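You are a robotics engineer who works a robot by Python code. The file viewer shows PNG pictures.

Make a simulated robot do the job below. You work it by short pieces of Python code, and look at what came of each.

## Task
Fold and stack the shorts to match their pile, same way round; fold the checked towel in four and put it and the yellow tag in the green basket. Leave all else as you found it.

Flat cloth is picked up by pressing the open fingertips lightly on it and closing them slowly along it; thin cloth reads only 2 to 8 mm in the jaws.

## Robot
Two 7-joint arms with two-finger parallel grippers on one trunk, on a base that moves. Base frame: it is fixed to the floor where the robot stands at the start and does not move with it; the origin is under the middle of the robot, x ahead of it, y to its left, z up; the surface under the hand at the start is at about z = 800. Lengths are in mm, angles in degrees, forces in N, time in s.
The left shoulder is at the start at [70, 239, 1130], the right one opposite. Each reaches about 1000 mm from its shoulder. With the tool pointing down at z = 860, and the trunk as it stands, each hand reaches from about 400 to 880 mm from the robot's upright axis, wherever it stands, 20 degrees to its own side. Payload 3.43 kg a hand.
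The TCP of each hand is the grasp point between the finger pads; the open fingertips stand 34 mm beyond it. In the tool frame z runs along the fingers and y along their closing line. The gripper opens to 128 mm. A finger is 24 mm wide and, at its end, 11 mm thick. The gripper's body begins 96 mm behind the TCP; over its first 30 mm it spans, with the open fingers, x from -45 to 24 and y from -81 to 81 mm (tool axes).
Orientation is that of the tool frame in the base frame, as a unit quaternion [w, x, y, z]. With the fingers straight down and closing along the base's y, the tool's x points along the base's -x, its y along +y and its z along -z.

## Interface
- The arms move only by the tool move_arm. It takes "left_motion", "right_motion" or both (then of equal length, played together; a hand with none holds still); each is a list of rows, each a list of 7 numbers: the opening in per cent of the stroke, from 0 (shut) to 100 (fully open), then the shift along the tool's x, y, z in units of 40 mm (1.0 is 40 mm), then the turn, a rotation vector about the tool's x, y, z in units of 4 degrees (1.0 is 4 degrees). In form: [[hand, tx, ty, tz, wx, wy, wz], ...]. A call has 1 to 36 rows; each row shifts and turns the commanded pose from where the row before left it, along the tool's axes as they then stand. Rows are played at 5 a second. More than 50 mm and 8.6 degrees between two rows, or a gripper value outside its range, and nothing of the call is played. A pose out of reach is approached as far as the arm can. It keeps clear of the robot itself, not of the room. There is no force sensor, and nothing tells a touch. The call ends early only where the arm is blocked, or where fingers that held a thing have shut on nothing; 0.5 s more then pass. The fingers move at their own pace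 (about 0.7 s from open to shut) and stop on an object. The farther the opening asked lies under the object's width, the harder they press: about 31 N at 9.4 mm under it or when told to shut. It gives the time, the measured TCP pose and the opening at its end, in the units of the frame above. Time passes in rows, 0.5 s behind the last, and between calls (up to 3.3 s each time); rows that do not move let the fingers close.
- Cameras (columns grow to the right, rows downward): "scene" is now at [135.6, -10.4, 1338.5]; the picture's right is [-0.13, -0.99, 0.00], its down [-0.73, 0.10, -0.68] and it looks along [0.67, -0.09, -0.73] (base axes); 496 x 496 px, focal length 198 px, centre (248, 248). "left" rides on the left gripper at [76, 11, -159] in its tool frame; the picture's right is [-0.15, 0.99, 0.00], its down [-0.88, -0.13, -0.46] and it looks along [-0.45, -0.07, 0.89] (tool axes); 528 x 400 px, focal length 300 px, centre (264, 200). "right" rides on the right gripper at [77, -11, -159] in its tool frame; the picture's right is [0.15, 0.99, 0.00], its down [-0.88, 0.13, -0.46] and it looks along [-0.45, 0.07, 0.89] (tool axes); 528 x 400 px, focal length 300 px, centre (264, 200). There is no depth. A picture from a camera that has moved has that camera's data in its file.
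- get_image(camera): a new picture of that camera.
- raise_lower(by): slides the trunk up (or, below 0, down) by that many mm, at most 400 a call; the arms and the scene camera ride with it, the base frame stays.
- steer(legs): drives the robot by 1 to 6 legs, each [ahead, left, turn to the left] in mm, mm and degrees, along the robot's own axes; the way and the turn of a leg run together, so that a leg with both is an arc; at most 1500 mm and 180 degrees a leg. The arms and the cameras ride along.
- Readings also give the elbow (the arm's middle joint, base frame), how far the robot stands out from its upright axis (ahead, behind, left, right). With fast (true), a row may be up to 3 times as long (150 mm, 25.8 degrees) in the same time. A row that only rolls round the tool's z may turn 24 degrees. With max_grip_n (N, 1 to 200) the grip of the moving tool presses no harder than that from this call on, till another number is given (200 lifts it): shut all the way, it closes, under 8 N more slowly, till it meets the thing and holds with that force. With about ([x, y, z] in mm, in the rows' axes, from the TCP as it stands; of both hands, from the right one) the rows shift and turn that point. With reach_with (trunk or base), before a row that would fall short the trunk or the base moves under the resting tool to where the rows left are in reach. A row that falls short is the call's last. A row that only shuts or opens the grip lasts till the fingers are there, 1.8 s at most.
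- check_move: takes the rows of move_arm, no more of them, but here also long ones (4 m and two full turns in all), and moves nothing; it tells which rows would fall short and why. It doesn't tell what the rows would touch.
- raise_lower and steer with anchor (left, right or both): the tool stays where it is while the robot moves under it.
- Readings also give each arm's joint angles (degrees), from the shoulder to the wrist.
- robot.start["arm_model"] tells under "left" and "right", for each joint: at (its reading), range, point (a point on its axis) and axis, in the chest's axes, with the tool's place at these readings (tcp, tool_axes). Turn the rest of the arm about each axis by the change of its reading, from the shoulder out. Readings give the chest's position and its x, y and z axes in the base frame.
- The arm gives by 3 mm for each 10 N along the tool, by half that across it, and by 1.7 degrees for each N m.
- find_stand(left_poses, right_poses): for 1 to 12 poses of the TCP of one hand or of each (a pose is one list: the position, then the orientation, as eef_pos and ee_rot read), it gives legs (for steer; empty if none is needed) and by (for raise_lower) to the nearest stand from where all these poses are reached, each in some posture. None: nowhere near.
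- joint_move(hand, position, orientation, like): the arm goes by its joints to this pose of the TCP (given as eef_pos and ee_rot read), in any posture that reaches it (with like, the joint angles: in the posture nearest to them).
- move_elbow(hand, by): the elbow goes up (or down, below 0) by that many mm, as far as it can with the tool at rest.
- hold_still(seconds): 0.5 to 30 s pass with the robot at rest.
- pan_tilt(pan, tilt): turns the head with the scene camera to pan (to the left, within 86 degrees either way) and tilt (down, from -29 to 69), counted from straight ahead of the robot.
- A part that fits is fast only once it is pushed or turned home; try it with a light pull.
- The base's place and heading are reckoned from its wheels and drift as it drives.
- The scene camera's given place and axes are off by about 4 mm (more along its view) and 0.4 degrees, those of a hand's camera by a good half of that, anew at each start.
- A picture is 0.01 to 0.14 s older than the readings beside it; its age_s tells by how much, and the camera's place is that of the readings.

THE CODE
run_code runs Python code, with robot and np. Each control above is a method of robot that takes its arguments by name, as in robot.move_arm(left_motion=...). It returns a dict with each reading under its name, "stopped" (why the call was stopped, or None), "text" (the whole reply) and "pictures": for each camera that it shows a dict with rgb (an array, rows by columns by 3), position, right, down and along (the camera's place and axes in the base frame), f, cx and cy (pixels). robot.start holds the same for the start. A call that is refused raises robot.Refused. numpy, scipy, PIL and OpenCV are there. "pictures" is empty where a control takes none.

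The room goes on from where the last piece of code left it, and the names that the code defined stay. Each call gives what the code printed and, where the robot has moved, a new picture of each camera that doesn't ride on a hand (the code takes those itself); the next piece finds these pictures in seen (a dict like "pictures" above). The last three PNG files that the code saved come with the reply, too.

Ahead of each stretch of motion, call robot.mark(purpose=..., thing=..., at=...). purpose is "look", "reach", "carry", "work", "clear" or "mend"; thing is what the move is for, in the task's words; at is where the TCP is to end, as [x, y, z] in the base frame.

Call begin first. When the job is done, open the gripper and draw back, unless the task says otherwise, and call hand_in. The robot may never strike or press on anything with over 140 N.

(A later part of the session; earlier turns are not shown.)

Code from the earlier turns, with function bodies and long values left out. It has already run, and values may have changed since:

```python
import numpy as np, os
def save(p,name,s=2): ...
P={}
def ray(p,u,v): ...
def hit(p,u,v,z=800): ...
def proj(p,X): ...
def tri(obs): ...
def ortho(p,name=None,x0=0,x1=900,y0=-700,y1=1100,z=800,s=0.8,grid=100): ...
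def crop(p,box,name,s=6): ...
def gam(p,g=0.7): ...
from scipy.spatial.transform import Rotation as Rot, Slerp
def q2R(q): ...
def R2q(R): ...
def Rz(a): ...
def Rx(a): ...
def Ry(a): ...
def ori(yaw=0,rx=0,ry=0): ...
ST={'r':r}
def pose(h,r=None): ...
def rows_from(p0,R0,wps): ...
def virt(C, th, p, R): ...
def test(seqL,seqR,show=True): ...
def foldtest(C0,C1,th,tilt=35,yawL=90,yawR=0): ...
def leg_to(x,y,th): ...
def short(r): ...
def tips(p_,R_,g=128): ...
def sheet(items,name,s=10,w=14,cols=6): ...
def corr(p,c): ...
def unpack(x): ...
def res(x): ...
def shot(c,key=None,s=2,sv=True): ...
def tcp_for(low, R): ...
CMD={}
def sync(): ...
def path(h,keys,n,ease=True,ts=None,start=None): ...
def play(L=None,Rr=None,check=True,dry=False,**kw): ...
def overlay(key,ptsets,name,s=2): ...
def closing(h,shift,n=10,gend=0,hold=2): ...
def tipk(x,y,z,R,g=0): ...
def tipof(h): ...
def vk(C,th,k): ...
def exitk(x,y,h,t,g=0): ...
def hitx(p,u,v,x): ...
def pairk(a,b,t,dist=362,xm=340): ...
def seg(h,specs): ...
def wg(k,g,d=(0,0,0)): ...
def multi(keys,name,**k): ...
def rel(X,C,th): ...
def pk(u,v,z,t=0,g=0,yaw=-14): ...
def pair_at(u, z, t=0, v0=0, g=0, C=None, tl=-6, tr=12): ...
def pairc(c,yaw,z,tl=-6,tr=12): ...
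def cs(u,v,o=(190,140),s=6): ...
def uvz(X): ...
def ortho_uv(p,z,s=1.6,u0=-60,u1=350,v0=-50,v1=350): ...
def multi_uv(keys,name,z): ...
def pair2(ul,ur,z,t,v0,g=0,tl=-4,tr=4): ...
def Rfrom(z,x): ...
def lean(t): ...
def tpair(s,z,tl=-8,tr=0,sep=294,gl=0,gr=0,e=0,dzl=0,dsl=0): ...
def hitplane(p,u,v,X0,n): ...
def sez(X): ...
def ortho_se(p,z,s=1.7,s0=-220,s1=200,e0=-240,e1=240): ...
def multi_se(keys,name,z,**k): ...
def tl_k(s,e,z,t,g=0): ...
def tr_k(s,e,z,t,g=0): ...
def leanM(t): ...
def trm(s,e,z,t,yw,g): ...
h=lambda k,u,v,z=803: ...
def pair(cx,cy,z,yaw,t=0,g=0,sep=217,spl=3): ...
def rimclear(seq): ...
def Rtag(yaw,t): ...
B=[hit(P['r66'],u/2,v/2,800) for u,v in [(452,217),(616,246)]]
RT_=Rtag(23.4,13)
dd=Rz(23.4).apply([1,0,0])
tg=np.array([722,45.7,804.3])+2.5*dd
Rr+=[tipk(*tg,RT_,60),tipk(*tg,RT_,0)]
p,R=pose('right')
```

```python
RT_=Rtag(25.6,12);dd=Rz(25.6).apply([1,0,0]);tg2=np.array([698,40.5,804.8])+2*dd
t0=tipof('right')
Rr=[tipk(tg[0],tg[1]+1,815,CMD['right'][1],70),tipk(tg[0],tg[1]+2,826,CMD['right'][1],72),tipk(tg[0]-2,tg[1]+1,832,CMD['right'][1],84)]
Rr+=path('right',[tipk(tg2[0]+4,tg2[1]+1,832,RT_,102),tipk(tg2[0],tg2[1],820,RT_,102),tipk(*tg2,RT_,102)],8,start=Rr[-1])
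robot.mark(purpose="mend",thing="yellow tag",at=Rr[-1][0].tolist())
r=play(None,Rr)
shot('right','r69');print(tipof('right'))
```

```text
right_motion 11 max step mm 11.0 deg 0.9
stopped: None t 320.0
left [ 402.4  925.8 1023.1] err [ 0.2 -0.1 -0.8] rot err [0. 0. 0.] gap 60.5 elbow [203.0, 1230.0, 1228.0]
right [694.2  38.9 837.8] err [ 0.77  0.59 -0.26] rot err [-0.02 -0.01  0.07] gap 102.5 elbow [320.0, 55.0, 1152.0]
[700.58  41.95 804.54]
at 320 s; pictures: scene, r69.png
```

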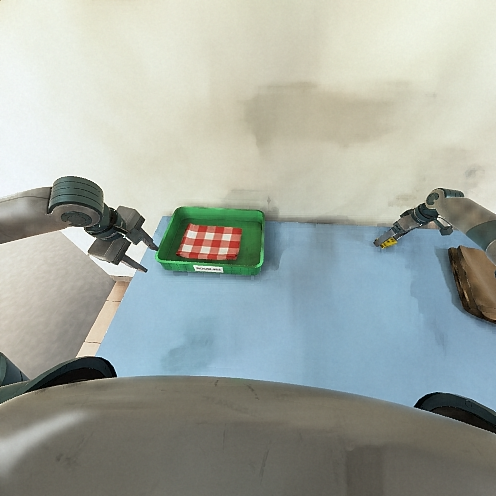

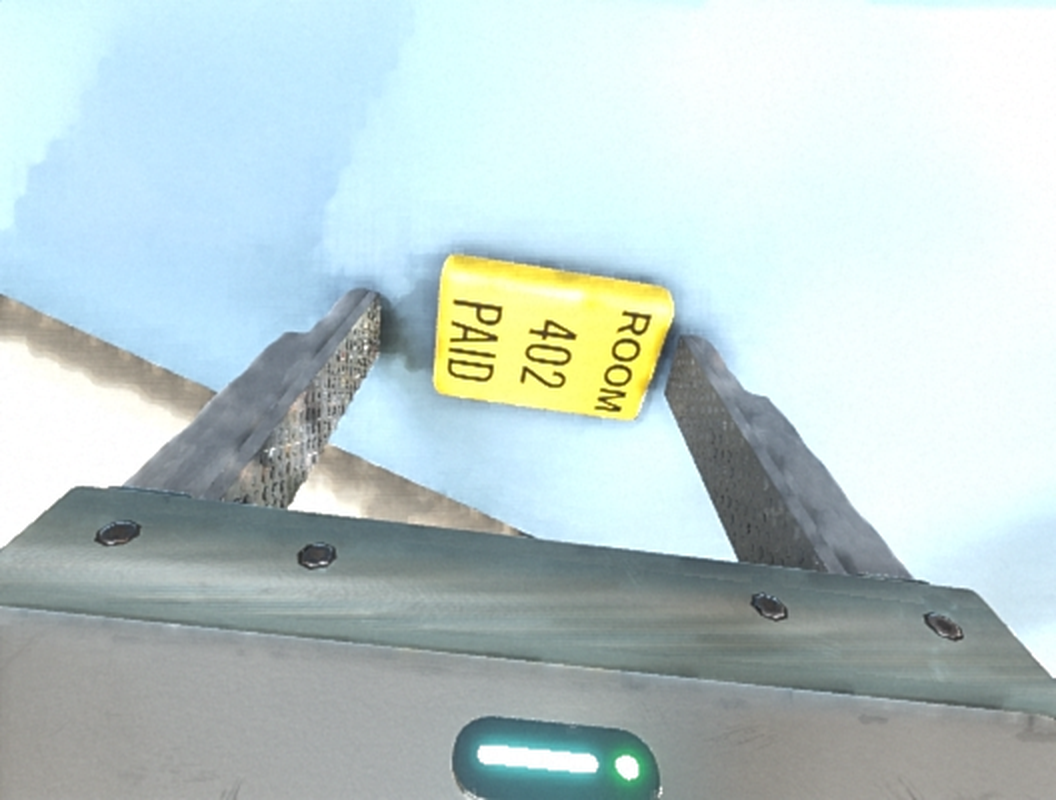

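```python
ee=Rz(25.6).apply([0,1,0])
Rr=[tipk(*(tg2+3*ee),RT_,88),tipk(*(tg2+5*ee),RT_,0)]
robot.mark(purpose="reach",thing="yellow tag",at=Rr[-1][0].tolist())
r=play(None,Rr,max_grip_n=15)
shot('right','r70');print(tipof('right'))
```

```text
right_motion 2 max step mm 3.0 deg 0.0
stopped: None t 321.0
left [ 402.4  925.8 1023. ] err [ 0.2 -0.1 -0.9] rot err [0. 0. 0.] gap 60.5 elbow [203.0, 1230.0, 1228.0]
right [692.1  43.2 837.3] err [ 0.83  0.38 -0.76] rot err [0.06 0.13 0.08] gap 82.6 elbow [318.0, 53.0, 1151.0]
[698.4   46.3  804.03]
at 321 s; pictures: scene, r70.png
```

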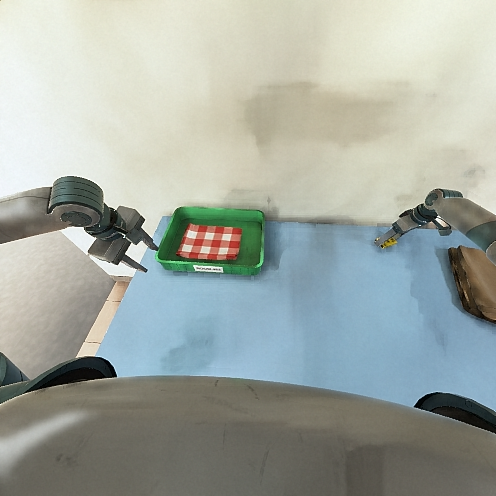

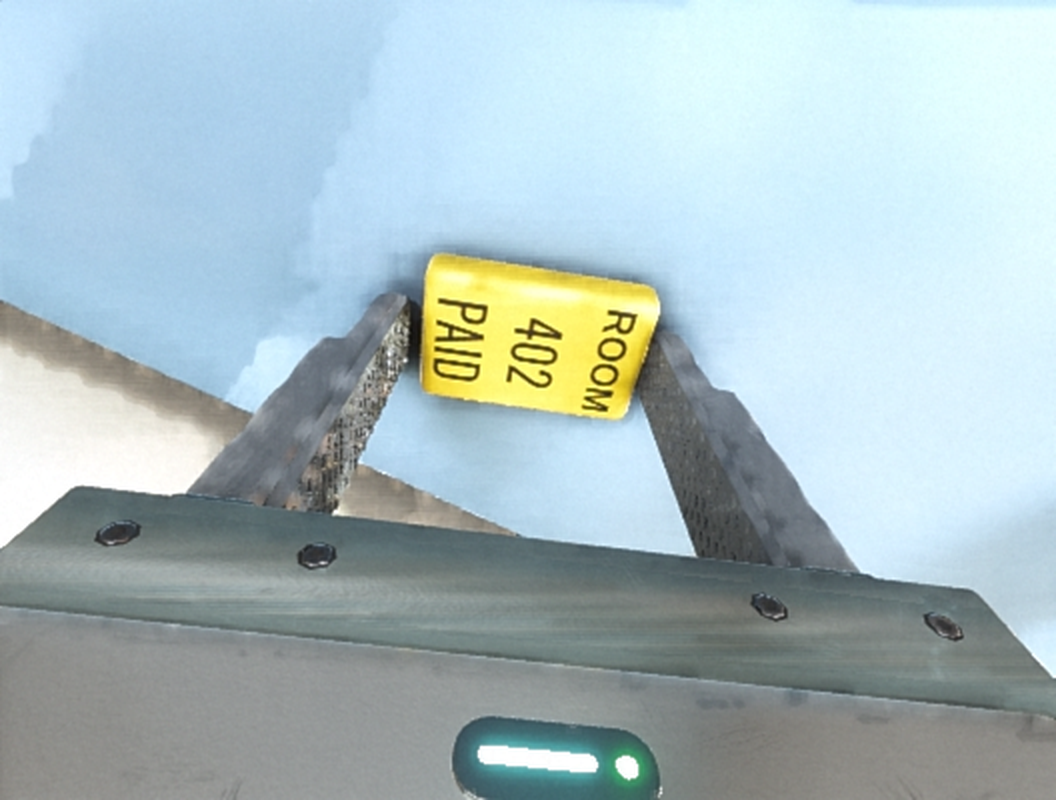

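```python
o=robot.get_image(camera='right');print({k:v for k,v in o.items() if k not in('pictures','text')});print(o['text'][:300])
shot('right','r71')
RB=Rtag(90,12);t0=CMD['right'][0]+CMD['right'][1].apply([0,0,34]);SLp=Slerp([0,1],Rot.concatenate([CMD['right'][1],RB]))
tb=np.array([632,641,809.5])
Rr=path('right',[tipk(t0[0]-4,t0[1]+4,850,RT_),tipk(670,200,915,SLp(0.25)),tipk(640,520,925,SLp(0.85)),tipk(632,632,900,RB),tipk(632,641,850,RB)],26)
play(None,Rr+[tipk(*tb,RB)],dry=True)
print([(p+R.apply([0,0,34])).round(0).tolist() for p,R,g in Rr[14:]])
```

```text
{'stopped': None, 'taken': ''}
taken
right_motion 27 max step mm 40.5 deg 4.3
CHECK: every row is in reach
[[649.0, 408.0, 924.0], [646.0, 443.0, 924.0], [644.0, 477.0, 925.0], [641.0, 509.0, 925.0], [638.0, 541.0, 924.0], [636.0, 576.0, 920.0], [634.0, 605.0, 913.0], [632.0, 625.0, 906.0], [632.0, 634.0, 897.0], [632.0, 638.0, 881.0], [632.0, 640.0, 864.0], [632.0, 641.0, 850.0]]
at 321 s; pictures: scene, r71.png
```

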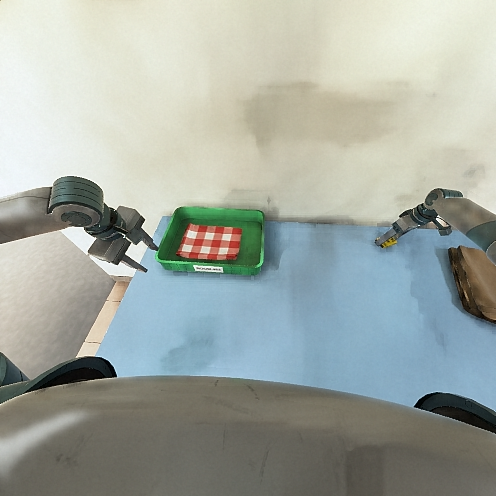

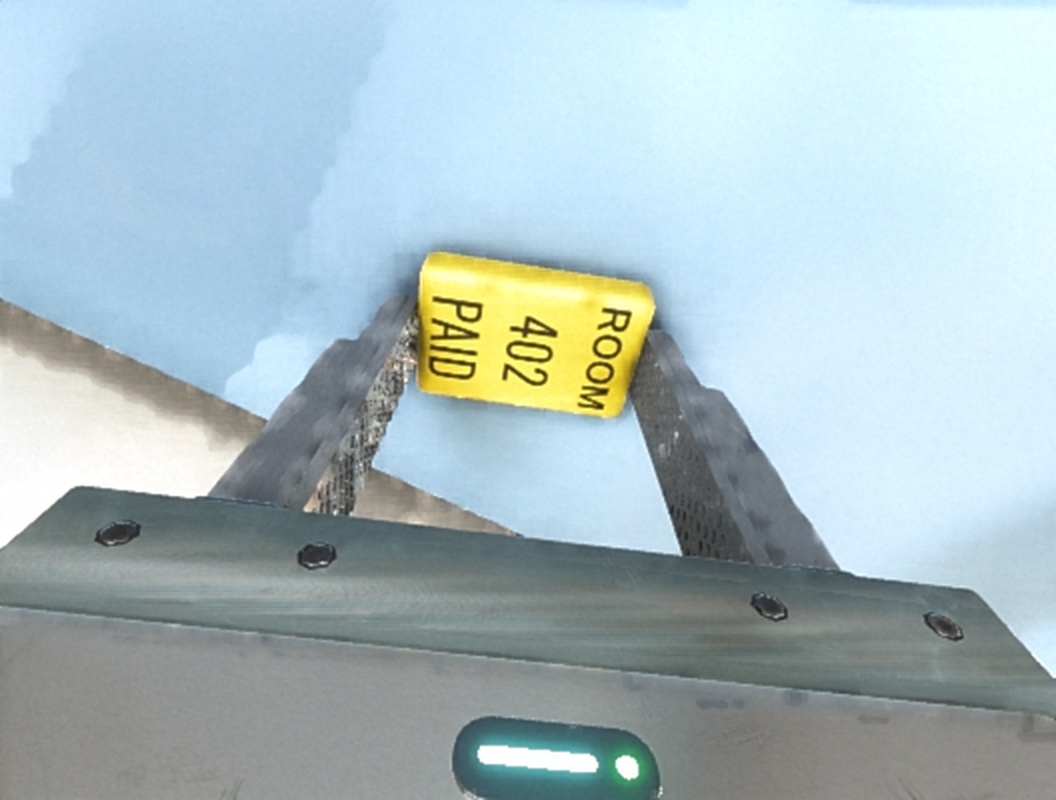

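```python
Rr=path('right',[tipk(t0[0]-4,t0[1]+4,850,RT_),tipk(670,200,915,SLp(0.25)),tipk(640,520,925,SLp(0.85)),tipk(632,634,900,RB),tipk(632,643,850,RB),tipk(632,643,809.5,RB)],30)
robot.mark(purpose="carry",thing="yellow tag",at=Rr[-1][0].tolist())
r=play(None,Rr)
if r:
    shot('right','r72');print(tipof('right'))
```

```text
right_motion 30 max step mm 33.9 deg 3.9
stopped: None t 327.7
left [ 402.3  927.1 1022.6] err [ 0.1  1.2 -1.3] rot err [0. 0. 0.] gap 60.5 elbow [204.0, 1230.0, 1228.0]
right [633.7 637.2 841.9] err [ 1.7   1.27 -0.86] rot err [0.02 0.   0.  ] gap 74.2 elbow [437.0, 313.0, 1119.0]
[633.7  644.28 808.65]
at 328 s; pictures: scene, r72.png
```

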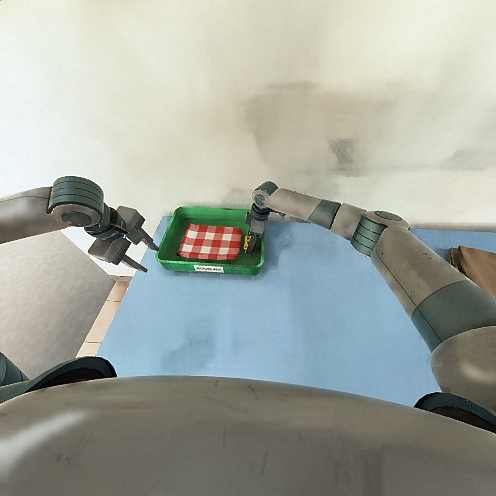

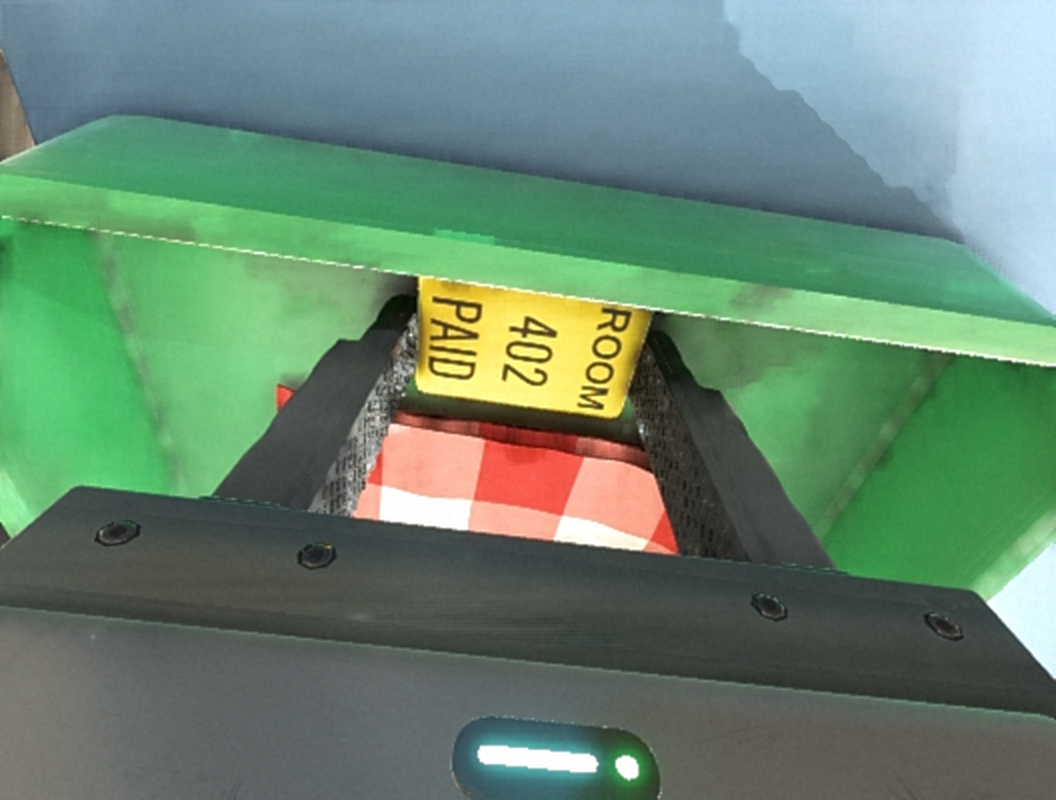

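```python
Rr=[tipk(632,643,808.8,RB,76),tipk(632,643,808.6,RB,92),tipk(632,643,809.2,RB,92),tipk(632,643,810.5,RB,92)]
Rr+=path('right',[tipk(632,640,860,RB,92),tipk(615,625,930,RB,92),tipk(430,480,1025,Ry(-10)*ori(60),92)],16,start=Rr[-1])
robot.mark(purpose="clear",thing="yellow tag",at=Rr[-1][0].tolist())
r=play(None,Rr)
if r:
    shot('scene','s73');crop(P['s73'],(145,190,285,290),'c0.png',7);shot('right','r73')
```

```text
right_motion 20 max step mm 30.7 deg 4.0
stopped: None t 333.8
left [ 402.4  926.9 1022.5] err [ 0.2  1.  -1.4] rot err [-0.09 -0.07 -0.01] gap 60.5 elbow [203.0, 1230.0, 1227.0]
right [ 424.9  481.5 1057.6] err [ 0.8   1.5  -0.88] rot err [-0.17 -0.03 -0.04] gap 92.1 elbow [414.0, 146.0, 1258.0]
at 334 s; pictures: scene, s73.png, c0.png, r73.png
```

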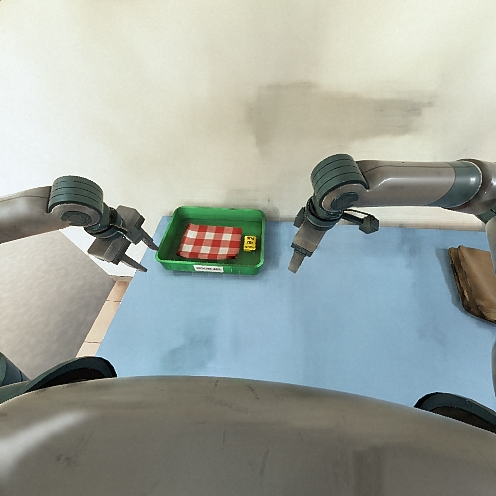

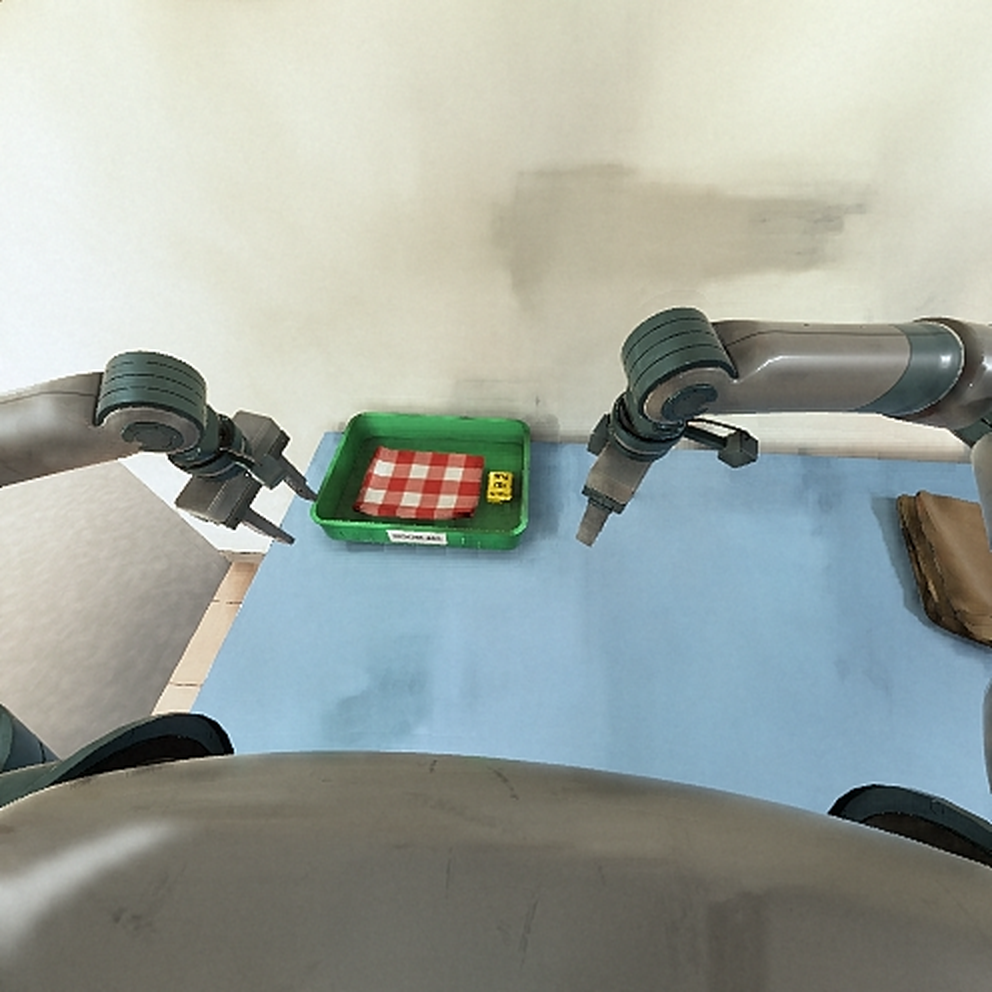

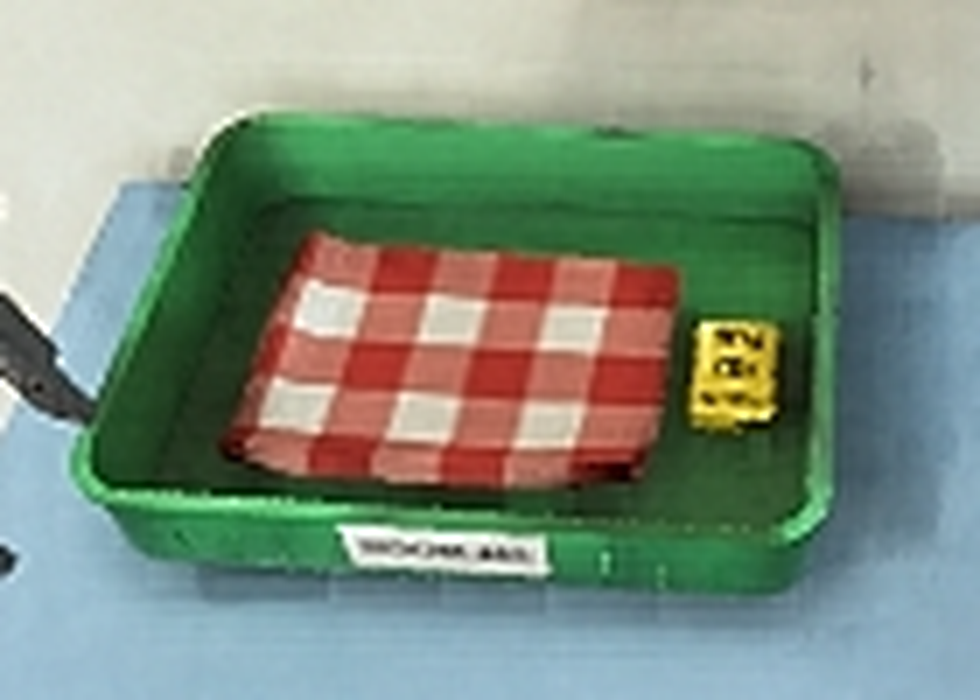

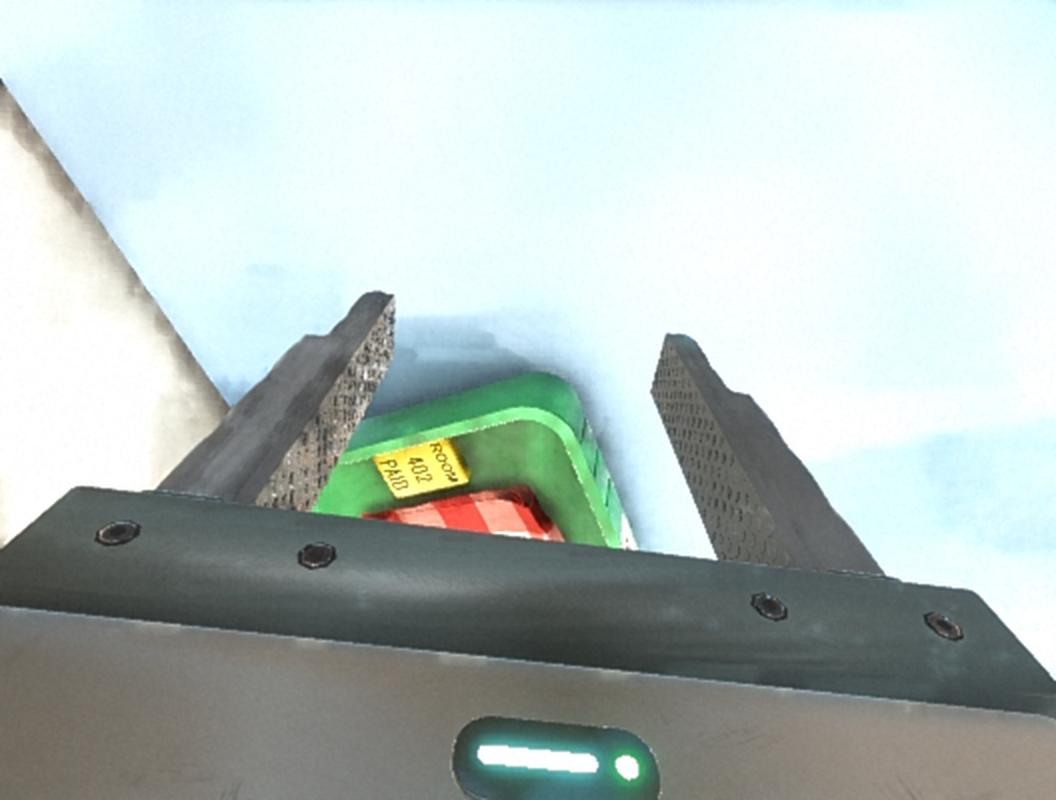

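```python
print([k for k in P if k[0]=='s'])
multi(['s26','s54','s73'],'o1.png',x0=250,x1=750,y0=-520,y1=-40,z=840,s=1.2,grid=50)
k0=[k for k in P if k[0]=='s'][0]
multi([k0,'s26','s73'],'o2.png',x0=430,x1=840,y0=530,y1=1050,z=870,s=1.1,grid=50)
```

```text
['scene', 's1', 's2', 'scenec', 's1c', 's2c', 's6', 's7', 's8', 's9', 's10', 's11', 's12', 's13', 's14', 's18', 's19', 's20', 's21', 's22', 's23', 's24', 's25', 's26', 's28', 's29', 's30', 's31', 's32', 's33', 's34', 's35', 's36', 's37', 's38', 's39', 's41', 's42', 's43', 's44', 's46', 's47', 's48', 's49', 's50', 's51', 's52', 's53', 's54', 's55', 's56', 's58', 's60', 's61', 's62', 's63', 's64', 's65', 's66', 's68', 's73']
at 334 s; pictures: o1.png, o2.png
```

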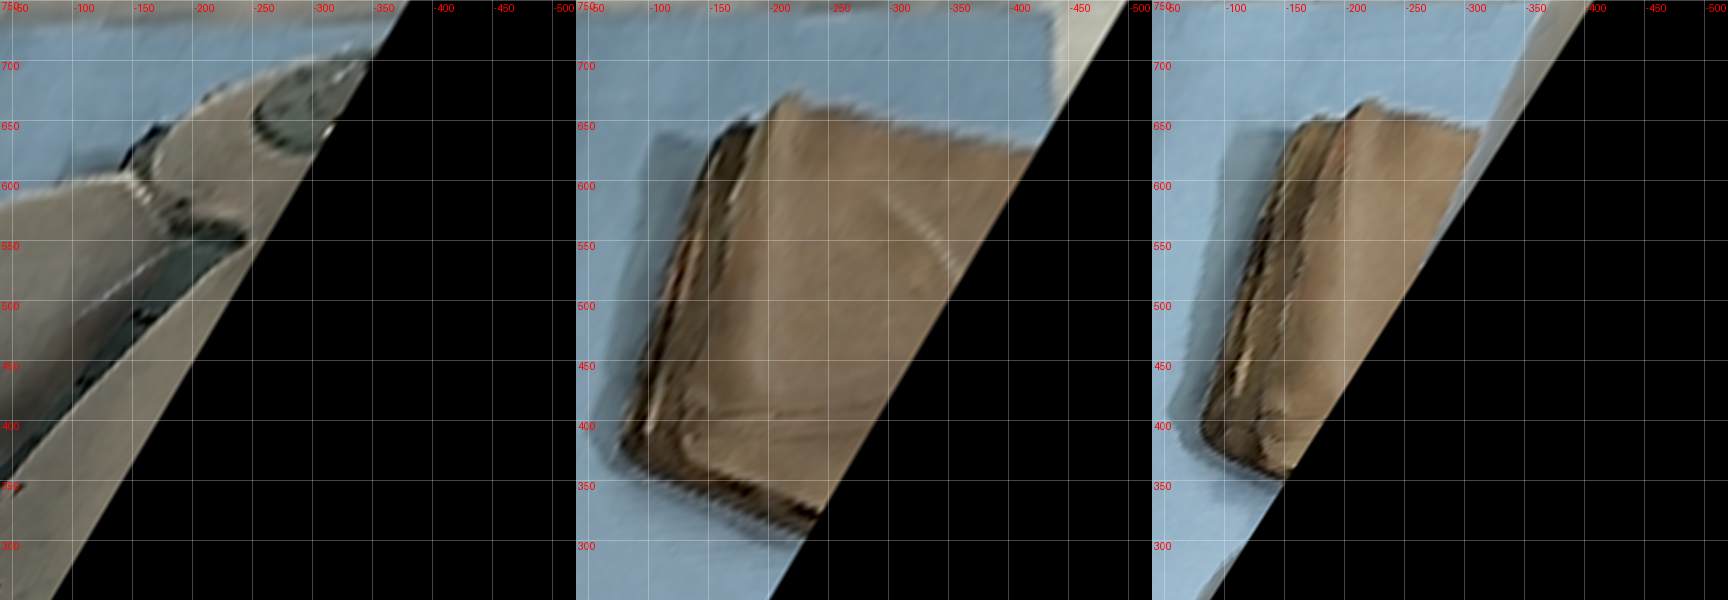

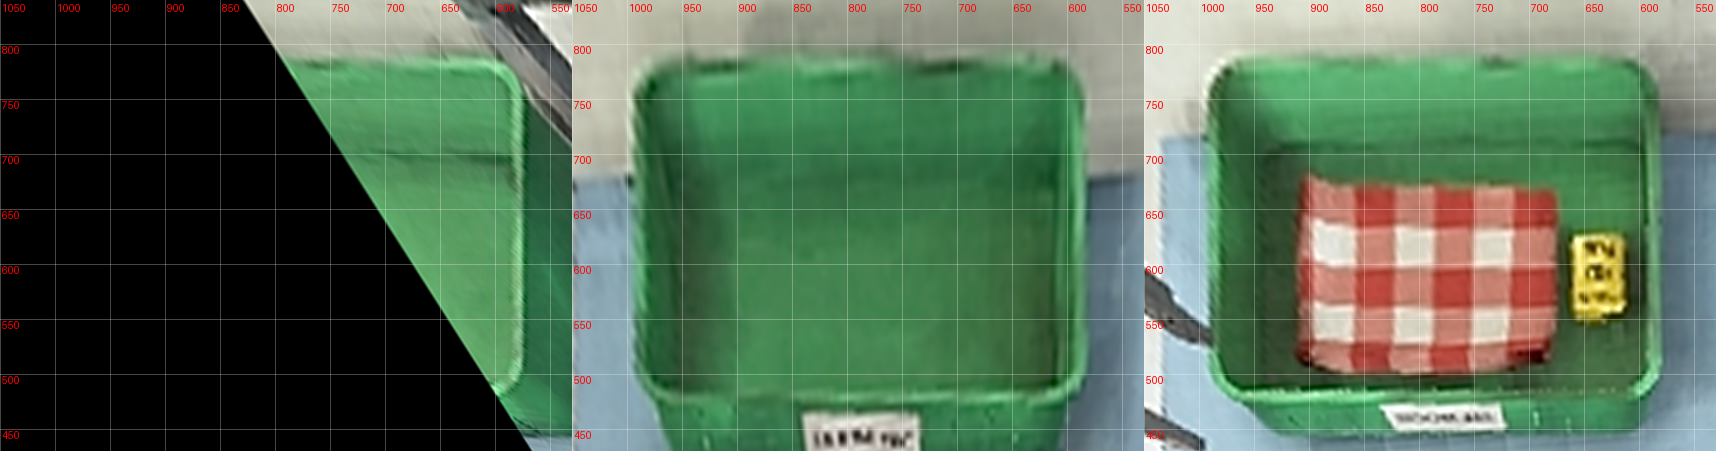

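Request:
hand_in()

```text
Handed in.
```

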